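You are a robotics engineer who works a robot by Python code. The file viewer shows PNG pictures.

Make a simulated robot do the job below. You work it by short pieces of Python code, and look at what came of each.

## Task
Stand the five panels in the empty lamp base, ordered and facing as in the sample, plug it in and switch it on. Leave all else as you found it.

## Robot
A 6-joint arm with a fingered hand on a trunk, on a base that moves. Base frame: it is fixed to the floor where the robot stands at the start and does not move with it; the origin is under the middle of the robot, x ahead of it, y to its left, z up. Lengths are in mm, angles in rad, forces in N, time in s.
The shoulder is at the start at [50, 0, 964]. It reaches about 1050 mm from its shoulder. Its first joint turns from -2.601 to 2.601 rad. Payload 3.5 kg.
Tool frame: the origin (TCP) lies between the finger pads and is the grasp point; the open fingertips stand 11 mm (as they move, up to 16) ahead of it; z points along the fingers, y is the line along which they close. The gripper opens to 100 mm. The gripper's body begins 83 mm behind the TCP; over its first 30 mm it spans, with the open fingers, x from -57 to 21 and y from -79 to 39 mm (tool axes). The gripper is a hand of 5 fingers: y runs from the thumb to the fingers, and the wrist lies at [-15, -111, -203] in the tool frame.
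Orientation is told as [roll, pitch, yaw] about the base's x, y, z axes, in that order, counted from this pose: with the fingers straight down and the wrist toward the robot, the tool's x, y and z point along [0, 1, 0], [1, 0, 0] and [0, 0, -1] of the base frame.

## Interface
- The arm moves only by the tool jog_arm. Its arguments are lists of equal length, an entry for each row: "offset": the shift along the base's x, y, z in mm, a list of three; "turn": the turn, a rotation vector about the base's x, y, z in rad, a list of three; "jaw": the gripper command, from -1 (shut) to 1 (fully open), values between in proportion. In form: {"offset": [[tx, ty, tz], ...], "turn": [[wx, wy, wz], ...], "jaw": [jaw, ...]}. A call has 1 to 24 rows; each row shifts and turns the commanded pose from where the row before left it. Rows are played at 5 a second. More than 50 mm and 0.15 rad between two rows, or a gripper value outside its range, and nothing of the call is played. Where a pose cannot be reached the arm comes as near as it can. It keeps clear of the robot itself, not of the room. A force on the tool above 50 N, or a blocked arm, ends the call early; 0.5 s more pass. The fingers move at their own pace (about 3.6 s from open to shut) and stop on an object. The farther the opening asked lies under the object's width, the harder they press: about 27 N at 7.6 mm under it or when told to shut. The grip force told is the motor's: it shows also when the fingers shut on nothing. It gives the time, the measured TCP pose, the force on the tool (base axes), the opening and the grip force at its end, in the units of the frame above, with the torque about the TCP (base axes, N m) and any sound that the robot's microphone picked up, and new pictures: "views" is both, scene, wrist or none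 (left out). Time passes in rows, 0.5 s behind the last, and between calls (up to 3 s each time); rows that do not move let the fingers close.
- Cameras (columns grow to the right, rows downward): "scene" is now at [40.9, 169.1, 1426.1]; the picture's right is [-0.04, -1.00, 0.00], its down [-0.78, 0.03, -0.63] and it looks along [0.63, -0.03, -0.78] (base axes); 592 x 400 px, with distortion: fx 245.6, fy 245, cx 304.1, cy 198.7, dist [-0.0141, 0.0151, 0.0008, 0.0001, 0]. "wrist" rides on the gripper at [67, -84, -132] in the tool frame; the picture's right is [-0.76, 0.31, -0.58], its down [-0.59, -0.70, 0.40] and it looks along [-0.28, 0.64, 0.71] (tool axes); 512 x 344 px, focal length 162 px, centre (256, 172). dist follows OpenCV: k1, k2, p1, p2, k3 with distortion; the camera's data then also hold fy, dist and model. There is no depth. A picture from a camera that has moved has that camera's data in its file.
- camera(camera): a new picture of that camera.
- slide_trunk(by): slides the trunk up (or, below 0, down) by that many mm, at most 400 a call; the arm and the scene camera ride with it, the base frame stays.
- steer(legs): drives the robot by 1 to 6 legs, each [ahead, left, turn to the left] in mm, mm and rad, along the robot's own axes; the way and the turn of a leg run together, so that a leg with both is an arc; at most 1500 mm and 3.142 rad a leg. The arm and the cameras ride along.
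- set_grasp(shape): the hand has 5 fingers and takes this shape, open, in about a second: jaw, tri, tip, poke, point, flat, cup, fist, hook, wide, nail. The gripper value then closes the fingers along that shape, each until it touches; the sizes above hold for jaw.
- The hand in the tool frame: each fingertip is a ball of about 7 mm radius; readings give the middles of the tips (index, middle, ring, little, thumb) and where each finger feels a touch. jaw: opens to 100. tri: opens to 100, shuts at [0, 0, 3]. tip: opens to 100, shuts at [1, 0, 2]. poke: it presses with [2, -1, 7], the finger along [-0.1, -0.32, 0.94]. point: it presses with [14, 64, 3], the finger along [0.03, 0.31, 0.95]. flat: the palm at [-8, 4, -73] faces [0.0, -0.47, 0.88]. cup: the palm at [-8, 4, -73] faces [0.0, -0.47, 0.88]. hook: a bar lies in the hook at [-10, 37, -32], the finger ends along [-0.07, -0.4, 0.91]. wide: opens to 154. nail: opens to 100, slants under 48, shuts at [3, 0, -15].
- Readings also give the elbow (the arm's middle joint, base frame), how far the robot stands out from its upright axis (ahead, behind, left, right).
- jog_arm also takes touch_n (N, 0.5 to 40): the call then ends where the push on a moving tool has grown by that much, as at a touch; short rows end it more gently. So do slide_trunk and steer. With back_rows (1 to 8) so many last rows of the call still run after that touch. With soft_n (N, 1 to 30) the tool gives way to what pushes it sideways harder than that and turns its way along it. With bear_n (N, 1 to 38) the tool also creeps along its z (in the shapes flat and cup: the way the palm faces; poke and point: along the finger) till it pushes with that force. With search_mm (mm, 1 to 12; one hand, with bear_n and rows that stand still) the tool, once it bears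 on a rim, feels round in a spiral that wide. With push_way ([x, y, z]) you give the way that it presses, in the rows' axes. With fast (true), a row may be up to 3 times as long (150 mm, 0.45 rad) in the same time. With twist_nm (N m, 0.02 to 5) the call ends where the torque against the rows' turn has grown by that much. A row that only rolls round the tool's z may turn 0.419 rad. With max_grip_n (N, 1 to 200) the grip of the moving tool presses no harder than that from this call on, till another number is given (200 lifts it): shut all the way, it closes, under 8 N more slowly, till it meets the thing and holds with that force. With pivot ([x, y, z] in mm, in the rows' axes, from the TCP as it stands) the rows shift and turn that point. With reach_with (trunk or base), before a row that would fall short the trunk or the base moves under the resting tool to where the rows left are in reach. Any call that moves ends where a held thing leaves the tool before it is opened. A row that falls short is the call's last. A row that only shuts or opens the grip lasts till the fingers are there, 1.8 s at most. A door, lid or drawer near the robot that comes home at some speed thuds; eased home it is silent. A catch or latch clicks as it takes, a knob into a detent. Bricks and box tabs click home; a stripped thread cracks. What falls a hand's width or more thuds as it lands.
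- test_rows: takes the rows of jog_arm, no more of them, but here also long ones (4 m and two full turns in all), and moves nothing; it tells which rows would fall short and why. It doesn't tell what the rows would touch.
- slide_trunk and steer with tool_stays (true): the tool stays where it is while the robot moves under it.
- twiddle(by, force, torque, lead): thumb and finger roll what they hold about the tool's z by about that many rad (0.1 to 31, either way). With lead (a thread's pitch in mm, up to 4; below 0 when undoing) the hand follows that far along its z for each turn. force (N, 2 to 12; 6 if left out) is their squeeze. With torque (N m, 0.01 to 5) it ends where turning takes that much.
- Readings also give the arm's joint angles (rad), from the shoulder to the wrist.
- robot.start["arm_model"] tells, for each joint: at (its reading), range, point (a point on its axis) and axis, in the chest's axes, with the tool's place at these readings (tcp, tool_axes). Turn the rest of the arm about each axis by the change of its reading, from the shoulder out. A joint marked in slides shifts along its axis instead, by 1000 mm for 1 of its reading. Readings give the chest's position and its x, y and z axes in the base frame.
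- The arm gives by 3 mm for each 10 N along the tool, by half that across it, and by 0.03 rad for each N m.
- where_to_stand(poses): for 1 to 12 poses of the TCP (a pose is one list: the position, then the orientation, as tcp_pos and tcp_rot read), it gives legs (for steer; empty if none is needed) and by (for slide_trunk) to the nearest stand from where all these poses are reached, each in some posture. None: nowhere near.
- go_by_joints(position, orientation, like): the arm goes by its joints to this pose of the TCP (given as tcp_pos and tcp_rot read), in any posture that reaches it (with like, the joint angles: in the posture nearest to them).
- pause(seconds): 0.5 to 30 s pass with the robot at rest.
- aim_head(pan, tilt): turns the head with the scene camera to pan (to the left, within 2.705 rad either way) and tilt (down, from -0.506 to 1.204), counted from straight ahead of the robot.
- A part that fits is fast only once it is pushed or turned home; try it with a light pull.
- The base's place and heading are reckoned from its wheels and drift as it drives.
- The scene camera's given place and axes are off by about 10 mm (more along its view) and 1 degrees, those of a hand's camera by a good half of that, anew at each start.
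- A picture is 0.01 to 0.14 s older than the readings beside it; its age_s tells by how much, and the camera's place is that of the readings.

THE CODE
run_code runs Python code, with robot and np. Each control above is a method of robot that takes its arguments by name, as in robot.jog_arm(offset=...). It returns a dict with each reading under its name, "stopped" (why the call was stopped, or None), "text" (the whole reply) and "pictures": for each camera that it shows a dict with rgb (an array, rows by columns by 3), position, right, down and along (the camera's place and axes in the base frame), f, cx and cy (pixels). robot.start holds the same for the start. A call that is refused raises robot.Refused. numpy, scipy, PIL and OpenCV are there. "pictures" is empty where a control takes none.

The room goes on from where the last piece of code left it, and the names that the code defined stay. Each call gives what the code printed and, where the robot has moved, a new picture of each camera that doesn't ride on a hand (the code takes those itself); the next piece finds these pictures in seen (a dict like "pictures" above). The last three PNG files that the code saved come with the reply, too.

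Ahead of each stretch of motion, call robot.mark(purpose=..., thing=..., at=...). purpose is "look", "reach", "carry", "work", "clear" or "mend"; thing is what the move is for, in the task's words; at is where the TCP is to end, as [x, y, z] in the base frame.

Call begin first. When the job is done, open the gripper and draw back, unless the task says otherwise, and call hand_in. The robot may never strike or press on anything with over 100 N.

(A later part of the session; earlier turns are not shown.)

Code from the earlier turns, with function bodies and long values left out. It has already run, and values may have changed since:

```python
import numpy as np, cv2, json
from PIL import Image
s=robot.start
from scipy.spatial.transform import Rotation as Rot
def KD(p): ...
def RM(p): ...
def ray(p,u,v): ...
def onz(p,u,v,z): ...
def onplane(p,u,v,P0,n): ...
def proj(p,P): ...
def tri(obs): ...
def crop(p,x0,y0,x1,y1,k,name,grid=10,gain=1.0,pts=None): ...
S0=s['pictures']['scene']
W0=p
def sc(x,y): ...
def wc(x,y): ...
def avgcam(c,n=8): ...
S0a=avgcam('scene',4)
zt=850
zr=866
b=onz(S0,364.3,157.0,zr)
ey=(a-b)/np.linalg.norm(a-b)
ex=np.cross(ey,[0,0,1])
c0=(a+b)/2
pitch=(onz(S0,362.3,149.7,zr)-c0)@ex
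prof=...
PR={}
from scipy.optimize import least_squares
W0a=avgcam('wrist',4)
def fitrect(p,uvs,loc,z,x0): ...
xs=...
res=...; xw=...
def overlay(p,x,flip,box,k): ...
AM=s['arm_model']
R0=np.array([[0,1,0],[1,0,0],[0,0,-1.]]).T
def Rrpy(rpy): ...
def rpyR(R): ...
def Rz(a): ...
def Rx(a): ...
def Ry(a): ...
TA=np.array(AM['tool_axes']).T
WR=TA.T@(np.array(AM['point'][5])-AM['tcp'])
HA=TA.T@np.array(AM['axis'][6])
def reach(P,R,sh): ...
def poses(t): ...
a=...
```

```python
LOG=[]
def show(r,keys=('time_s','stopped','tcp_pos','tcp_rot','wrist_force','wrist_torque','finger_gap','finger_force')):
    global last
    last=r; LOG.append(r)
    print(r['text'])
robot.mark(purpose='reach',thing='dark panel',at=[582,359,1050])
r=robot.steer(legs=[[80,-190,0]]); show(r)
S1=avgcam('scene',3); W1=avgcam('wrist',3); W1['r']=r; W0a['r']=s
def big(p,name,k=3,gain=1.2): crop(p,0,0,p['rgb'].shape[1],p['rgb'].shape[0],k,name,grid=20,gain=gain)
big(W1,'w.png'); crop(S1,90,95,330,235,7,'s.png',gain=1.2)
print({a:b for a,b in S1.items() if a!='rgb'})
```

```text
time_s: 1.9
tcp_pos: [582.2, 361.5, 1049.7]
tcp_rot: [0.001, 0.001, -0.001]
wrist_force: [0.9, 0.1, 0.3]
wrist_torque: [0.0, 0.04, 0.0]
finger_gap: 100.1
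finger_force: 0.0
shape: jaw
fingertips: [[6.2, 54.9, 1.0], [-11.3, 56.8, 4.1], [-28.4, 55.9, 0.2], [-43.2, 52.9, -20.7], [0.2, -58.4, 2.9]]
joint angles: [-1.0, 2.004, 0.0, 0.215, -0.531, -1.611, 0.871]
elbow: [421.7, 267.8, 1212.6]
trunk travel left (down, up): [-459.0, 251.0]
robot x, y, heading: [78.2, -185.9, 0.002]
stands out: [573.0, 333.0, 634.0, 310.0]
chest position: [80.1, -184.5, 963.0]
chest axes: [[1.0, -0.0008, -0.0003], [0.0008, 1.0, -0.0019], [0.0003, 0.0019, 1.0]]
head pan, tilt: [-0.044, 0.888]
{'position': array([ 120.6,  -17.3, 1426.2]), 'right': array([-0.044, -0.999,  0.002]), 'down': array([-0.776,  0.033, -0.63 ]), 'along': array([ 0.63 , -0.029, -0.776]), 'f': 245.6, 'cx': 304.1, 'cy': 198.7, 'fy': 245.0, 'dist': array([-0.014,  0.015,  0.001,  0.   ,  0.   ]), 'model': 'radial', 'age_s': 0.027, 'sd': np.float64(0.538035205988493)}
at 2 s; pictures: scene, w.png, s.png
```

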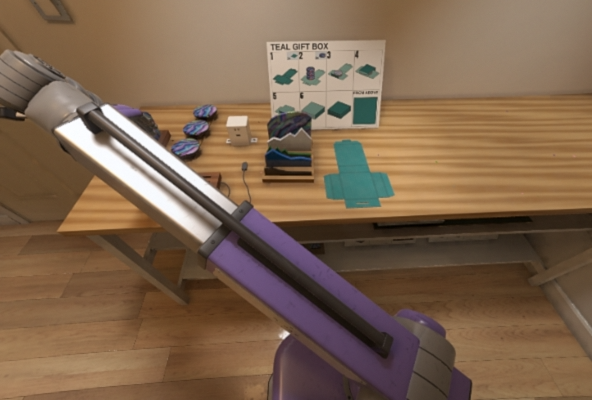

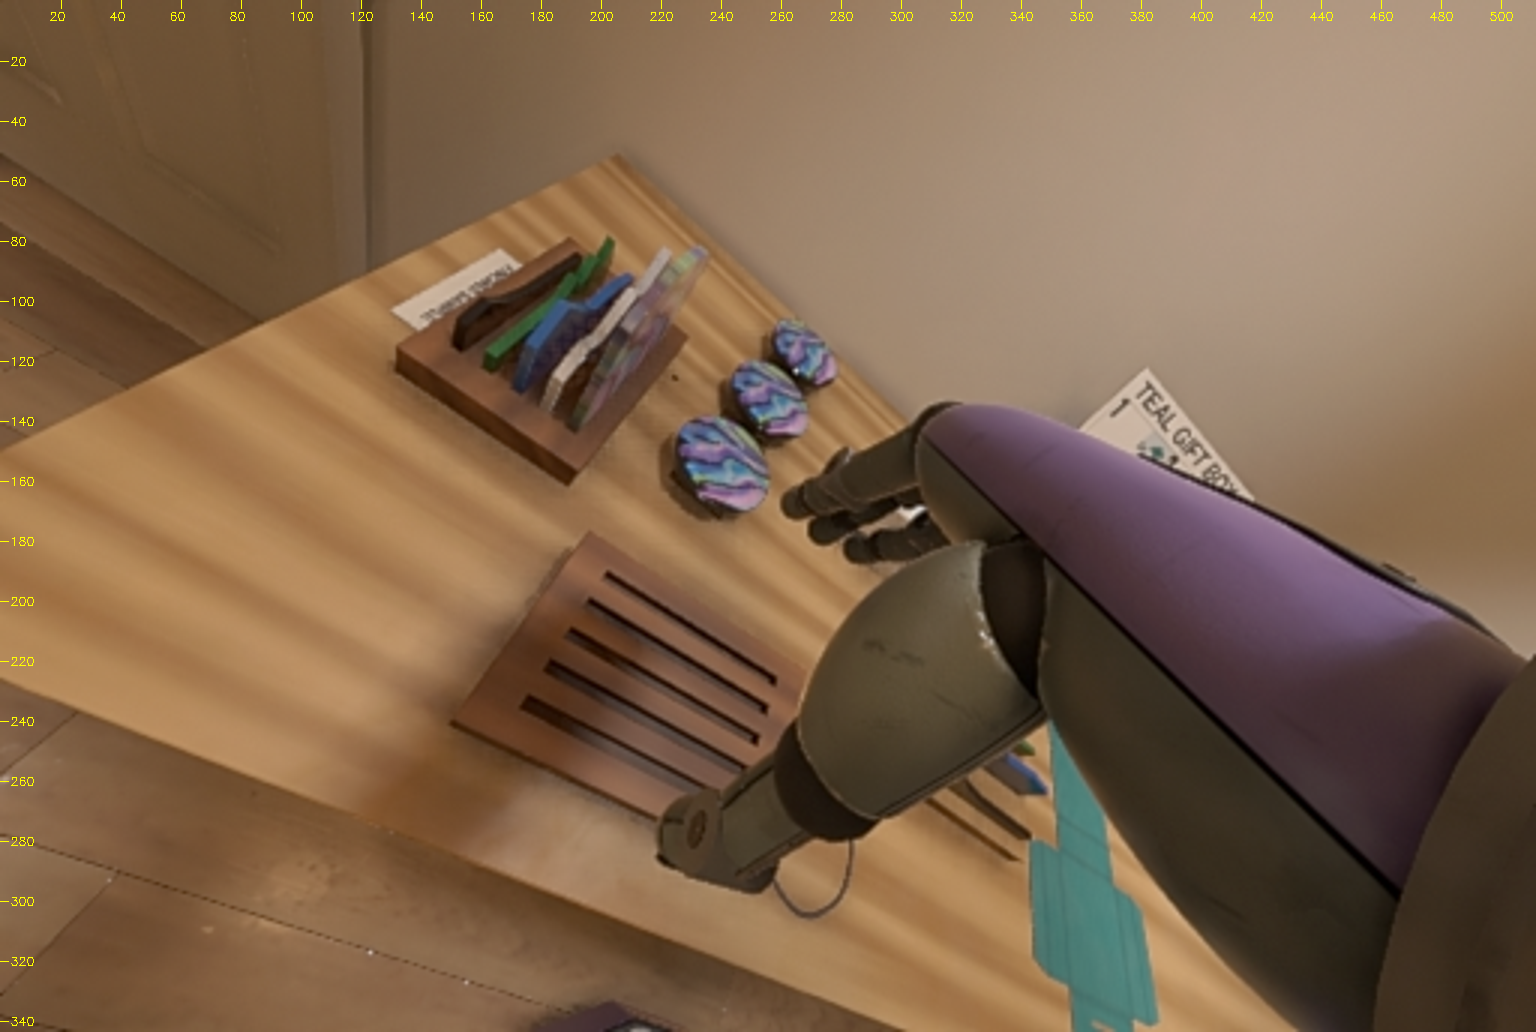

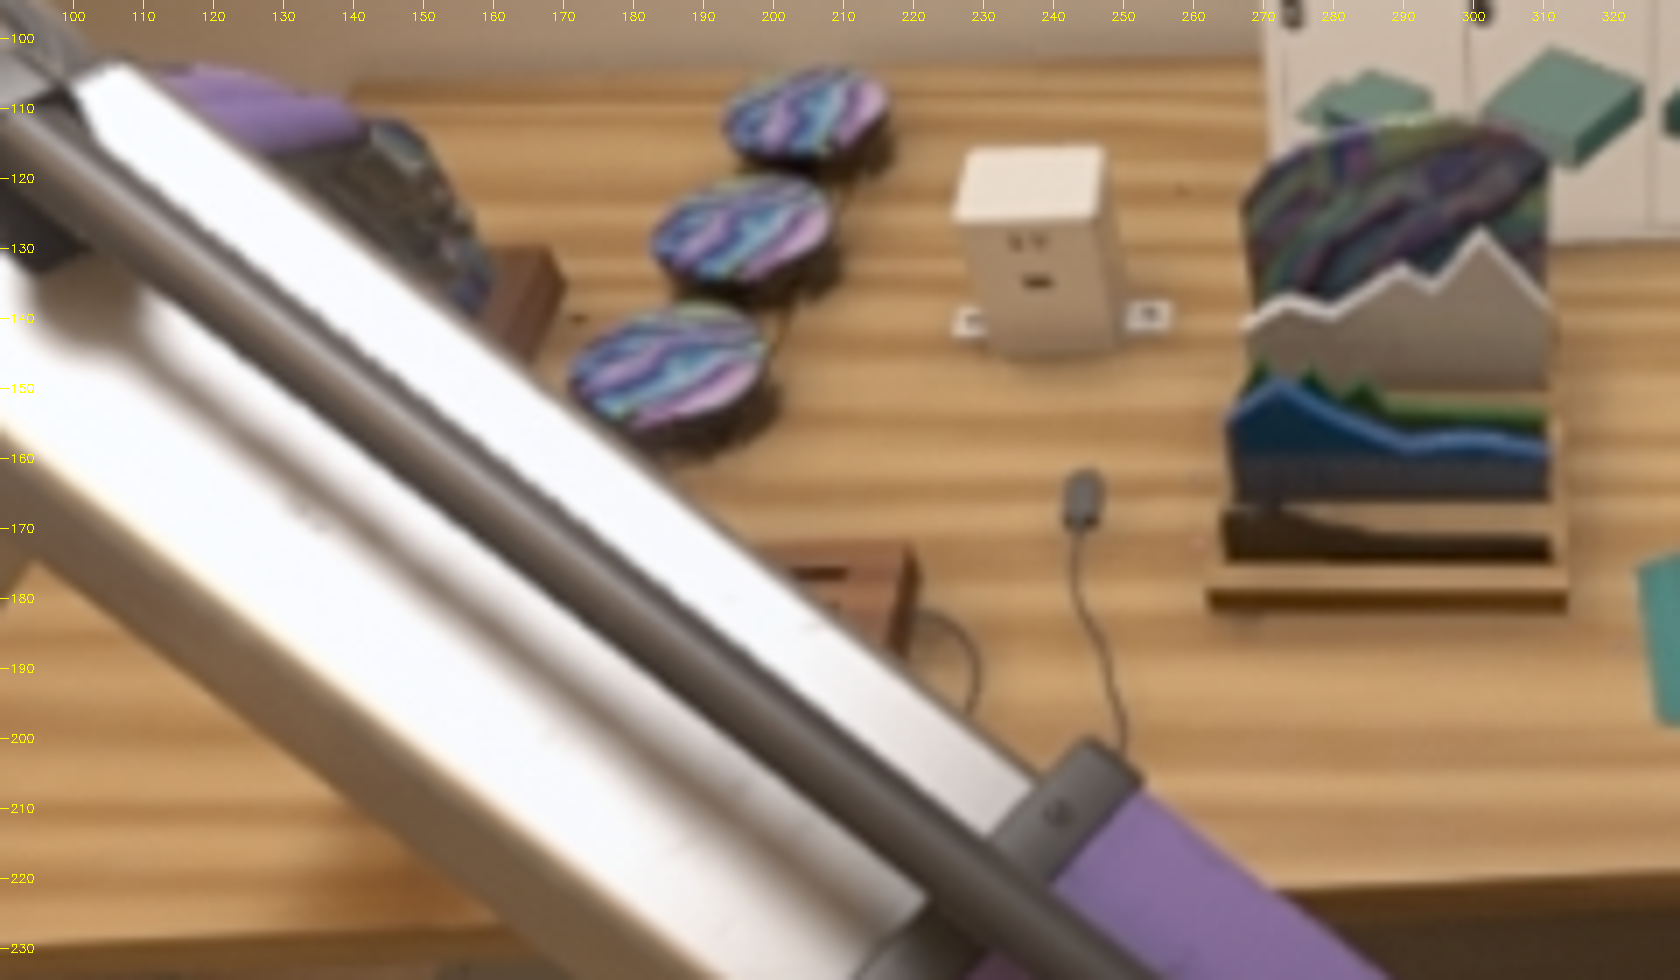

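```python
def J(mm): return float(np.clip(mm/50-1,-1,1))
def cur(): return np.array(last['tcp_pos'],float),Rrpy(last['tcp_rot'])
def brief(r):
    global last
    last=r; LOG.append(r)
    skip=('elbow','stands out','chest','head pan','robot x','shape','at ')
    print(' | '.join(l for l in r['text'].split('\n') if not l.startswith(skip)))
def rows(P1,R1,jaw,step=40,rstep=0.13,n=None,P0=None,Ra=None,ease=True):
    if P0 is None: P0,Ra=cur()
    d=np.array(P1,float)-P0; w=Rot.from_matrix(R1@Ra.T).as_rotvec() if R1 is not None else np.zeros(3)
    m=max(np.linalg.norm(d)/step,np.linalg.norm(w)/rstep)
    if n is None: n=max(1,int(np.ceil(m+(1 if (ease and m>2) else 0))))
    wt=np.ones(n)
    if ease and n>3: wt[0]=wt[-1]=.5
    wt/=wt.sum()
    return dict(offset=[(d*a).tolist() for a in wt],turn=[(w*a).tolist() for a in wt],jaw=[jaw]*n)
def go(P1,R1,jaw,step=40,rstep=0.13,n=None,hold=0,**kw):
    a=rows(P1,R1,jaw,step,rstep,n)
    for i in range(hold): a['offset'].append([0,0,0]);a['turn'].append([0,0,0]);a['jaw'].append(jaw)
    r=robot.jog_arm(**a,**kw); brief(r); return r
WS={0:W0a,1:W1}
def snap(name='w.png'):
    p=avgcam('wrist',3); p['r']=last; k=max(WS)+1; WS[k]=p
    if name: big(p,name)
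    print('wrist pic',k); return p
T=np.radians(14)
Rr=Rz(-0.033)@Rx(-T)@R0
robot.mark(purpose='reach',thing='dark panel',at=[660,25,960])
r=robot.slide_trunk(by=245,tool_stays=True); show(r)
snap(None)
print(robot.test_rows(**rows([640,130,1010],Rr,J(22)))['text'])
go([640,130,1010],Rr,J(22),step=30)
snap()
```

```text
time_s: 6.0
tcp_pos: [581.9, 362.6, 1049.1]
tcp_rot: [0.001, 0.001, -0.001]
wrist_force: [-0.5, -0.2, -0.2]
wrist_torque: [-0.04, 0.02, -0.01]
finger_gap: 100.1
finger_force: 0.0
shape: jaw
fingertips: [[6.2, 54.9, 1.0], [-11.3, 56.8, 4.1], [-28.4, 55.9, 0.2], [-43.2, 52.9, -20.7], [0.2, -58.4, 2.9]]
joint angles: [-1.002, 1.648, 0.0, 0.154, -0.553, -1.306, 1.054]
elbow: [413.7, 258.0, 1245.1]
trunk travel left (down, up): [-704.0, 6.0]
robot x, y, heading: [78.1, -185.6, 0.002]
stands out: [573.0, 333.0, 634.0, 310.0]
chest position: [80.3, -182.9, 1205.6]
chest axes: [[1.0, -0.0007, -0.0003], [0.0007, 1.0, -0.002], [0.0003, 0.002, 1.0]]
head pan, tilt: [-0.044, 0.888]
wrist pic 2
every row is in reach
fingertips at the last pose, as now bent (base frame): [[695.0, 132.0, 1011.0], [697.0, 115.0, 1011.0], [696.0, 99.0, 1019.0], [692.0, 90.0, 1043.0], [582.0, 130.0, 1009.0]]
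time_s: 9.1 | tcp_pos: [640.4, 129.1, 1013.1] | tcp_rot: [-0.244, -0.005, -0.035] | wrist_force: [0.5, 0.1, 0.2] | wrist_torque: [0.02, 0.0, 0.03] | finger_gap: 23.1 | finger_force: 0.0 | fingertips: [[6.1, 18.5, 3.6], [-10.9, 18.0, 4.5], [-27.3, 17.6, 1.1], [-43.2, 19.7, -10.5], [-0.2, -18.5, 3.3]] | joint angles: [-0.723, 1.585, 0.0, 0.052, -0.62, -1.269, 0.768] | joints allow a turn about the tool's z of: [1.222, -1.745] | trunk travel left (down, up): [-704.0, 6.0]
wrist pic 3
at 9 s; pictures: scene, w.png
```

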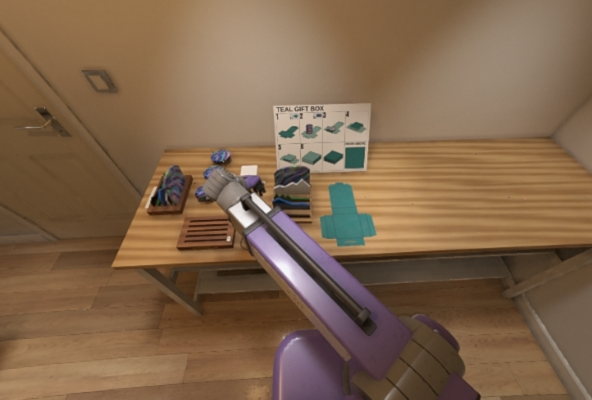

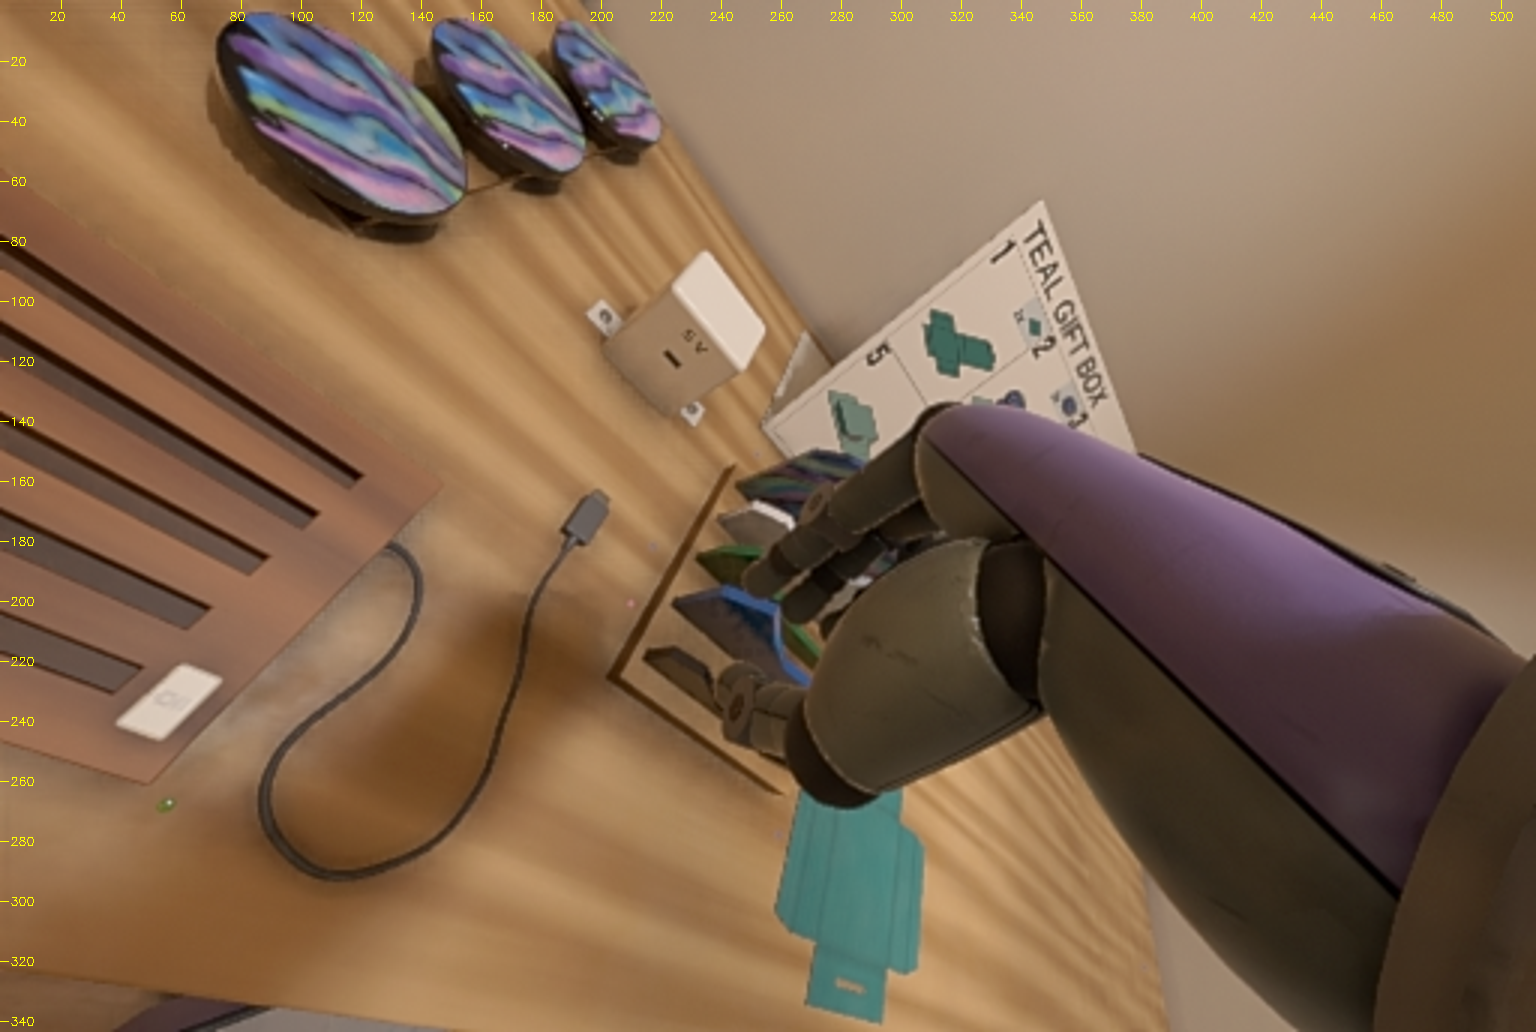

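```python
S2=avgcam('scene',3)
crop(WS[2],140,170,290,310,9,'a.png',gain=1.3)
crop(WS[3],0,140,160,280,9,'b.png',gain=1.3)
crop(WS[3],180,75,300,270,7,'c.png',gain=1.3)
```

```text
at 9 s; pictures: a.png, b.png, c.png
```

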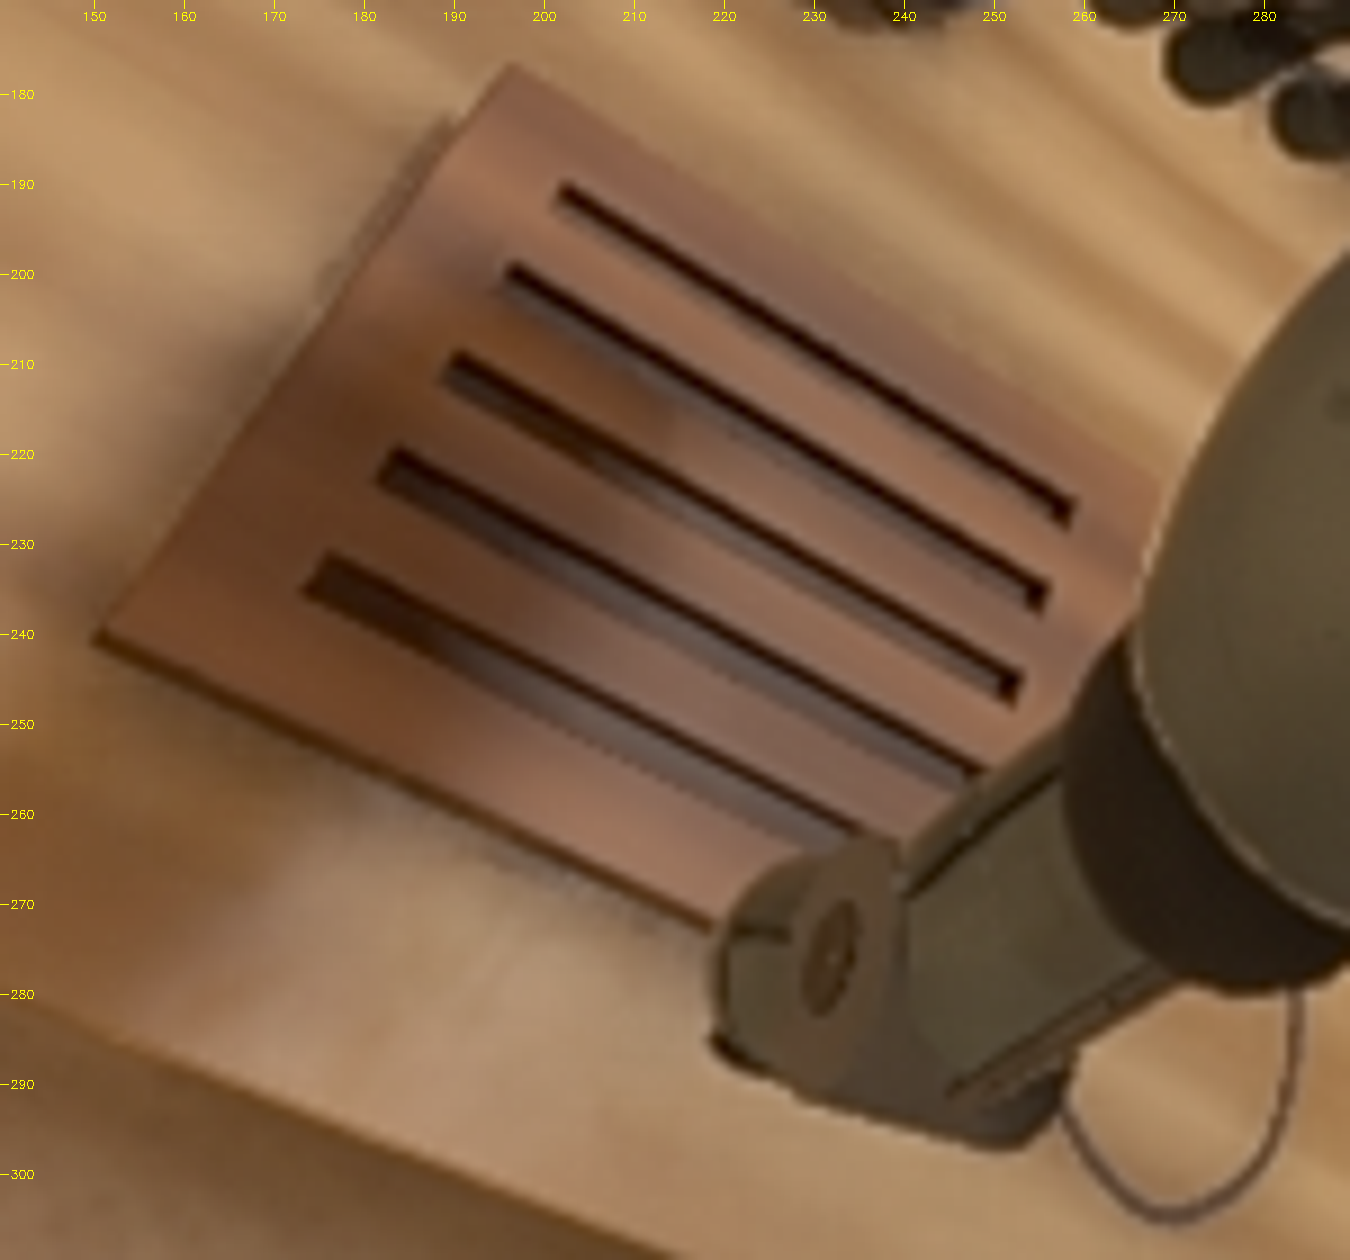

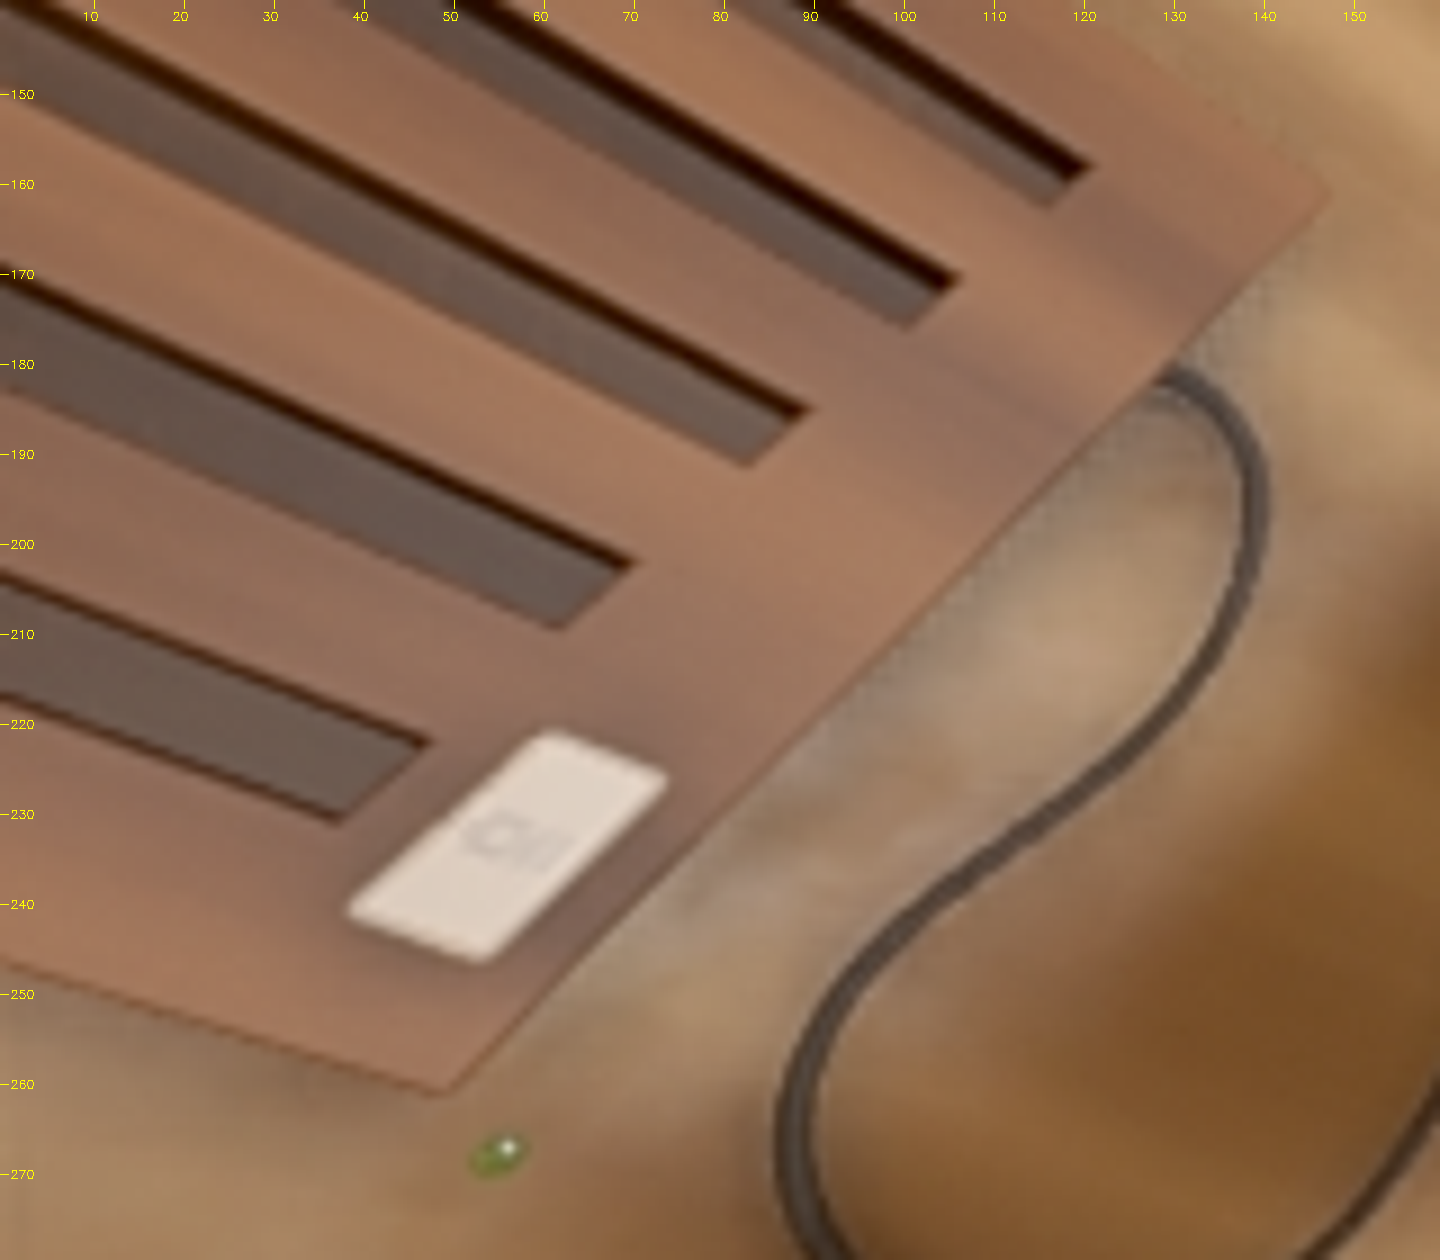

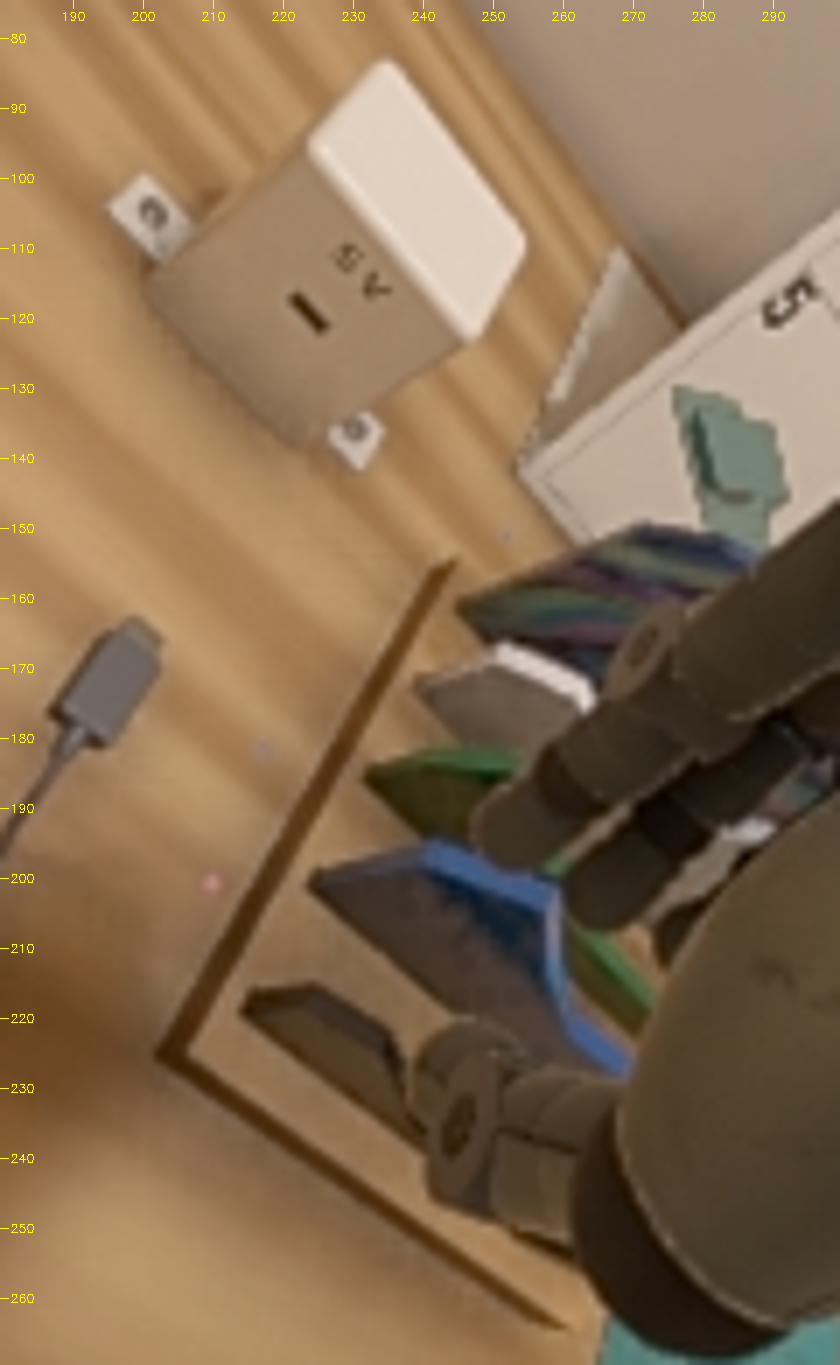

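```python
def cp(x0,y0,k): return lambda x,y:(x0+(x+.5)/k-.5,y0+(y+.5)/k-.5)
A=cp(140,170,9);B=cp(0,140,9);C=cp(180,75,7);D=cp(208,145,14);E=cp(268,95,16);F=cp(90,95,7);G=cp(305,90,14)
PICS={'w0':WS[0],'w2':WS[2],'w3':WS[3],'s0':S0a,'s1':S1}
OBS=[]
def ob(pic,f,**kw):
    for n,xy in kw.items(): OBS.append((pic,n,f(*xy)))
# base points: b_FL.. top corners; s{i}{L/R}{f/b}
ob('w2',A,b_BL=(512,62),b_FL=(98,628),s4Lb=(565,180),s3Lb=(513,260),s2Lb=(458,349),s1Lb=(396,446),s0Lb=(329,550),s0Lf=(300,592),s1Lf=(373,482),s2Lf=(436,382),s4Rb=(1080,503),s3Rb=(1054,587),s2Rb=(1026,676),s2Rf=(1014,710),s3Rf=(1042,617),s4Rf=(1069,532))
ob('w3',B,b_BR=(1334,191),b_FR=(447,1097),s4Rb=(1097,165),s4Rf=(1047,210),s3Rb=(965,277),s3Rf=(906,330),s2Rb=(815,408),s2Rf=(748,469),s1Rb=(640,562),s1Rf=(558,632),s0Rb=(436,742),s0Rf=(338,827))
ob('s0',D,b_FL=(80,565),b_FR=(1003,521),b_BR=(1002,128),b_BL=(168,160),s0Lm=(200,482),s0Rm=(884,454),s1Lm=(220,410),s1Rm=(885,384),s2Lm=(234,342),s2Rm=(888,317),s3Lm=(246,275),s3Rm=(891,253),s4Lm=(258,212),s4Rm=(895,189))
ob('s1',F,b_BR=(908,541),s4Rm=(847,573),sockTFL=(953,221),sockTFR=(1095,219),sockTBR=(1105,146),sockTBL=(968,148),port=(1038,281),screwR=(1150,314),rackFL=(1205,591),rackFR=(1568,592),rackFLb=(1208,611),rackFRb=(1567,612),darkLb=(1226,563),darkRb=(1551,562),bluepk=(1282,381),whitepk=(1481,232),plugback=(1080,522))
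ob('s0',E,sockTFL=(213,290),sockTFR=(516,280),sockTBR=(508,125),sockTBL=(210,137),port=(369,423),screwL=(186,517),screwR=(562,506),plugback=(503,926))
ob('s0',G,rackFL=(196,997),rackFR=(873,996),rackFLb=(198,1036),rackFRb=(866,1036),darkLb=(226,948),darkRb=(836,946),bluepk=(356,600),whitepk=(693,330))
ob('w3',C,sockTFL=(305,147),sockTFR=(472,345),sockTBR=(530,243),sockTBL=(387,56),port=(308,313),screwL=(152,212),screwR=(355,430),rackFL=(186,1053),rackFLb=(154,1056),rackFR=(568,1329),darkLb=(240,1012),bluepk=(552,893),plugback=(79,732))
ob('w3',lambda x,y:wc(x,y),cardTL=(1043,199),cardBL=(762,426))
ob('s0',lambda x,y:(x,y),cardTL=(318.6,32.3),cardBL=(317.7,117.3))
FIX=[('w3',(6.1,18.5,3.6),C(510,831))]
PN=['wc','sc','odo','base','wk']
def basept(n,bp):
    x,y,th,z,Dp,Wd,pit,sl,sw,oa=bp
    if n[0]=='b': a=(-1 if n[2]=='F' else 1)*Dp/2; b=(1 if n[3]=='L' else -1)*Wd/2
    else: a=oa+(int(n[1])-2)*pit+{'f':-.5,'b':.5,'m':0}[n[3]]*sw; b=(1 if n[2]=='L' else -1)*sl/2
    c,s_=np.cos(th),np.sin(th); return np.array([x+c*a-s_*b,y+s_*a+c*b,z])
def isbase(n): return n.startswith('b_') or (n[0]=='s' and n[1].isdigit())
def corr(p,c,odo=None,k=None,e=None):
    q=dict(p); R=RM(p).T; pos=np.array(p['position'])+R@c[:3]; R=R@Rot.from_rotvec(c[3:]).as_matrix()
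    if e is not None: pos=pos+e[:3]; R=Rot.from_rotvec(e[3:]).as_matrix()@R
    if odo is not None: pos=Rz(odo[2])@pos+[odo[0],odo[1],0]; R=Rz(odo[2])@R
    q['position']=pos;q['right'],q['down'],q['along']=R.T
    if k is not None: q['f']=p['f']+k[0];q['cx']=p['cx']+k[1];q['cy']=p['cy']+k[2]
    return q
def BA(verbose=True):
    global SOL,CP
    names=sorted({n for _,n,_ in OBS if not isbase(n)}); names=[n for n in names if sum(o[1]==n for o in OBS)>1]
    blocks={'wc':(np.zeros(6),[4,4,5,.008,.008,.008]),'sc':(np.zeros(6),[7,7,12,.014,.014,.014]),'odo':(np.zeros(3),[3,3,.006]),
      'wk':(np.array([0,-.5,-.5]),[.3,.3,.3]),'base':(np.array([615,322,0,878,132,200,22,150,8,0.]),[50,50,.1,50,10,10,2,10,3,5])}
    for k in PICS: blocks['e'+k]=(np.zeros(6),[.4,.4,.4,.001,.001,.001])
    for n in names: blocks[n]=(tri([(PICS[p],*uv) for p,m,uv in OBS if m==n])[0],[300]*3)
    keys=list(blocks); x0=np.concatenate([blocks[k][0] for k in keys]); sg=np.concatenate([blocks[k][1] for k in keys]); ix=np.cumsum([0]+[len(blocks[k][0]) for k in keys])
    use=[o for o in OBS if isbase(o[1]) or o[1] in names]
    def un(y): x=x0+y*sg; return {k:x[ix[i]:ix[i+1]] for i,k in enumerate(keys)}
    def cams(v): return {k:corr(p,v['wc'] if k[0]=='w' else v['sc'],v['odo'] if k in('w0','s0') else None,v['wk'] if k[0]=='w' else None,v['e'+k]) for k,p in PICS.items()}
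    def f(y):
        v=un(y);cs=cams(v);res=np.zeros((len(use),2))
        for k in cs:
            ii=[i for i,o in enumerate(use) if o[0]==k]
            if ii: res[ii]=proj(cs[k],[basept(use[i][1],v['base']) if isbase(use[i][1]) else v[use[i][1]] for i in ii])-[use[i][2] for i in ii]
        fx=[proj(cs[k],np.array(PICS[k]['r']['tcp_pos'])+Rrpy(PICS[k]['r']['tcp_rot'])@t)[0]-uv for k,t,uv in FIX]
        return np.r_[res.ravel()/.35,np.ravel(fx)/.8,y]
    r=least_squares(f,np.zeros(len(x0)),loss='soft_l1',f_scale=2)
    SOL=un(r.x);CP=cams(SOL); sd=np.sqrt(np.diag(np.linalg.inv(r.jac.T@r.jac)))*sg
    if verbose:
        for i,k in enumerate(keys):
            if k[0]!='e': print(k,SOL[k],'+-',sd[ix[i]:ix[i+1]])
        res=r.fun[:2*len(use)].reshape(-1,2)*.35; print('rms',res.std(),'fix',r.fun[2*len(use):2*len(use)+2*len(FIX)]*.8)
        for o,e in zip(use,res):
            if np.abs(e).max()>.8: print(o[:2],e)
BA()
```

```text
wc [ 3.427 -2.658  1.601  0.012 -0.003 -0.001] +- [1.237 1.194 4.112 0.004 0.005 0.004]
sc [ 3.771 -1.008 -5.578 -0.01  -0.002 -0.01 ] +- [4.289 3.947 3.551 0.005 0.005 0.004]
odo [-0.039 -0.893 -0.001] +- [1.661 2.019 0.003]
wk [ 0.045 -0.526 -0.427] +- [0.291 0.286 0.299]
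base [608.783 321.367   0.026 877.283 129.91  197.732  21.797 149.853   8.763   0.303] +- [2.826 2.191 0.003 4.074 0.946 1.052 0.153 0.726 0.18  0.281]
bluepk [714.325  52.272 931.889] +- [3.106 3.226 3.798]
cardBL [914.601  75.128 859.001] +- [7.205 3.972 6.05 ]
cardTL [1073.762   73.784 1110.985] +- [6.876 3.616 3.541]
darkLb [668.383  82.166 864.543] +- [2.933 3.094 4.17 ]
darkRb [662.574 -65.935 866.795] +- [6.042 3.896 6.53 ]
plugback [707.732 155.205 853.859] +- [3.33  2.845 4.482]
port [837.05  183.657 895.854] +- [5.236 2.853 4.978]
rackFL [652.516  90.377 863.625] +- [2.848 3.039 4.16 ]
rackFLb [652.238  90.605 850.122] +- [2.872 3.059 4.241]
rackFR [647.229 -72.736 863.48 ] +- [2.757 3.811 4.075]
rackFRb [643.951 -72.49  853.734] +- [5.879 3.929 6.657]
screwL [866.092 231.142 850.026] +- [10.012  2.827  8.928]
screwR [867.5   137.473 850.718] +- [5.368 3.191 5.257]
sockTBL [895.782 218.916 934.126] +- [7.005 2.747 5.234]
sockTBR [899.788 150.311 932.976] +- [5.762 3.069 4.649]
sockTFL [837.841 217.405 931.646] +- [5.846 2.66  5.006]
sockTFR [840.33  149.108 931.2  ] +- [4.86  2.975 4.437]
whitepk [791.958 -37.761 953.522] +- [7.549 3.846 5.885]
rms 0.16762337525466453 fix [ 0.196 -0.094]
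at 9 s; pictures: none, as the robot has not moved
```

```python
robot.mark(purpose='reach',thing='dark panel',at=[660,30,940])
go([660,30,940],Rr,J(22),step=35)
p=snap()
crop(p,150,100,340,300,6,'a.png',gain=1.4)
```

```text
time_s: 10.5 | tcp_pos: [659.7, 29.5, 941.2] | tcp_rot: [-0.243, 0.007, -0.034] | wrist_force: [-0.6, -1.2, 0.5] | wrist_torque: [-0.04, 0.01, 0.01] | finger_gap: 23.1 | finger_force: 0.1 | fingertips: [[6.1, 18.5, 3.6], [-10.9, 18.0, 4.5], [-27.3, 17.6, 1.1], [-43.2, 19.7, -10.5], [-0.2, -18.5, 3.3]] | joint angles: [-0.539, 1.443, 0.0, 0.016, -0.59, -1.054, 0.686] | joints allow a turn about the tool's z of: [1.571, -2.618] | trunk travel left (down, up): [-704.0, 6.0]
wrist pic 4
at 10 s; pictures: scene, w.png, a.png
```

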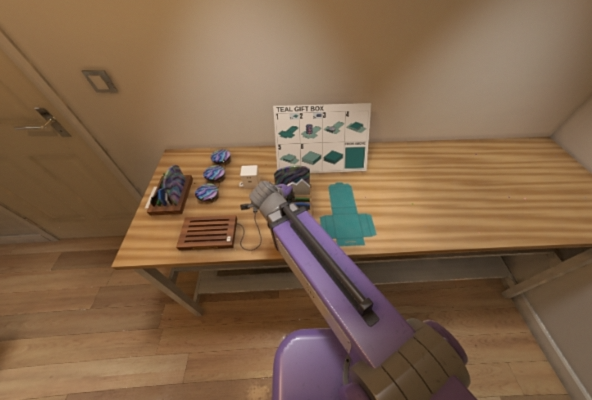

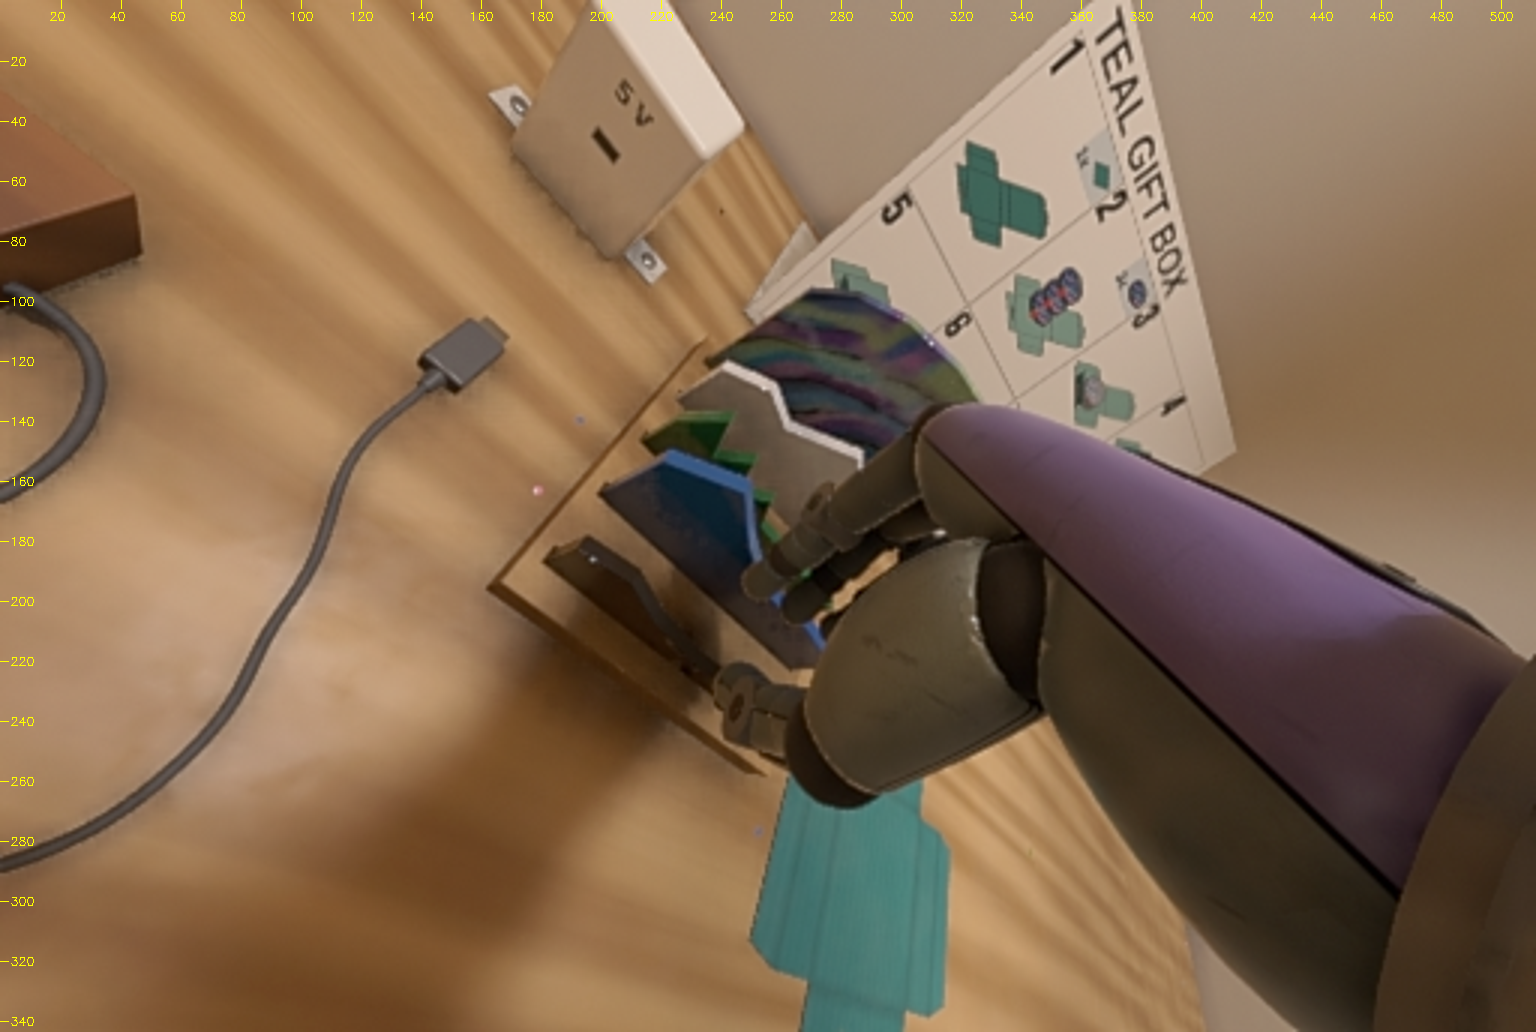

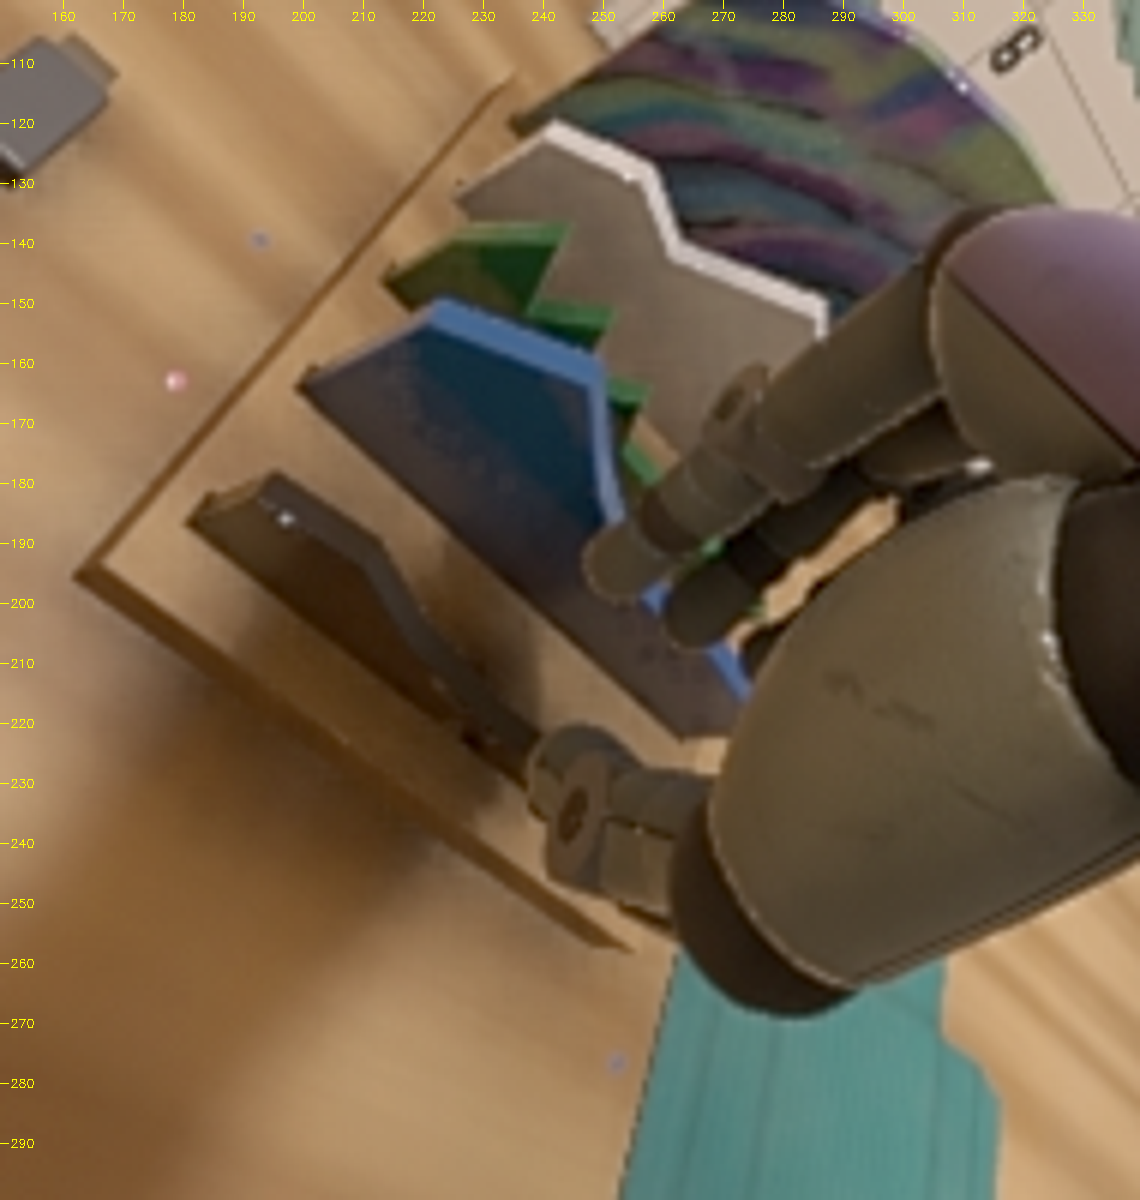

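```python
crop(WS[4],155,105,295,265,9,'a.png',gain=1.7)
crop(WS[4],20,0,270,150,6,'b.png',gain=1.3)
crop(S1,258,105,320,188,15,'c.png',gain=1.5)
```

```text
at 10 s; pictures: a.png, b.png, c.png
```

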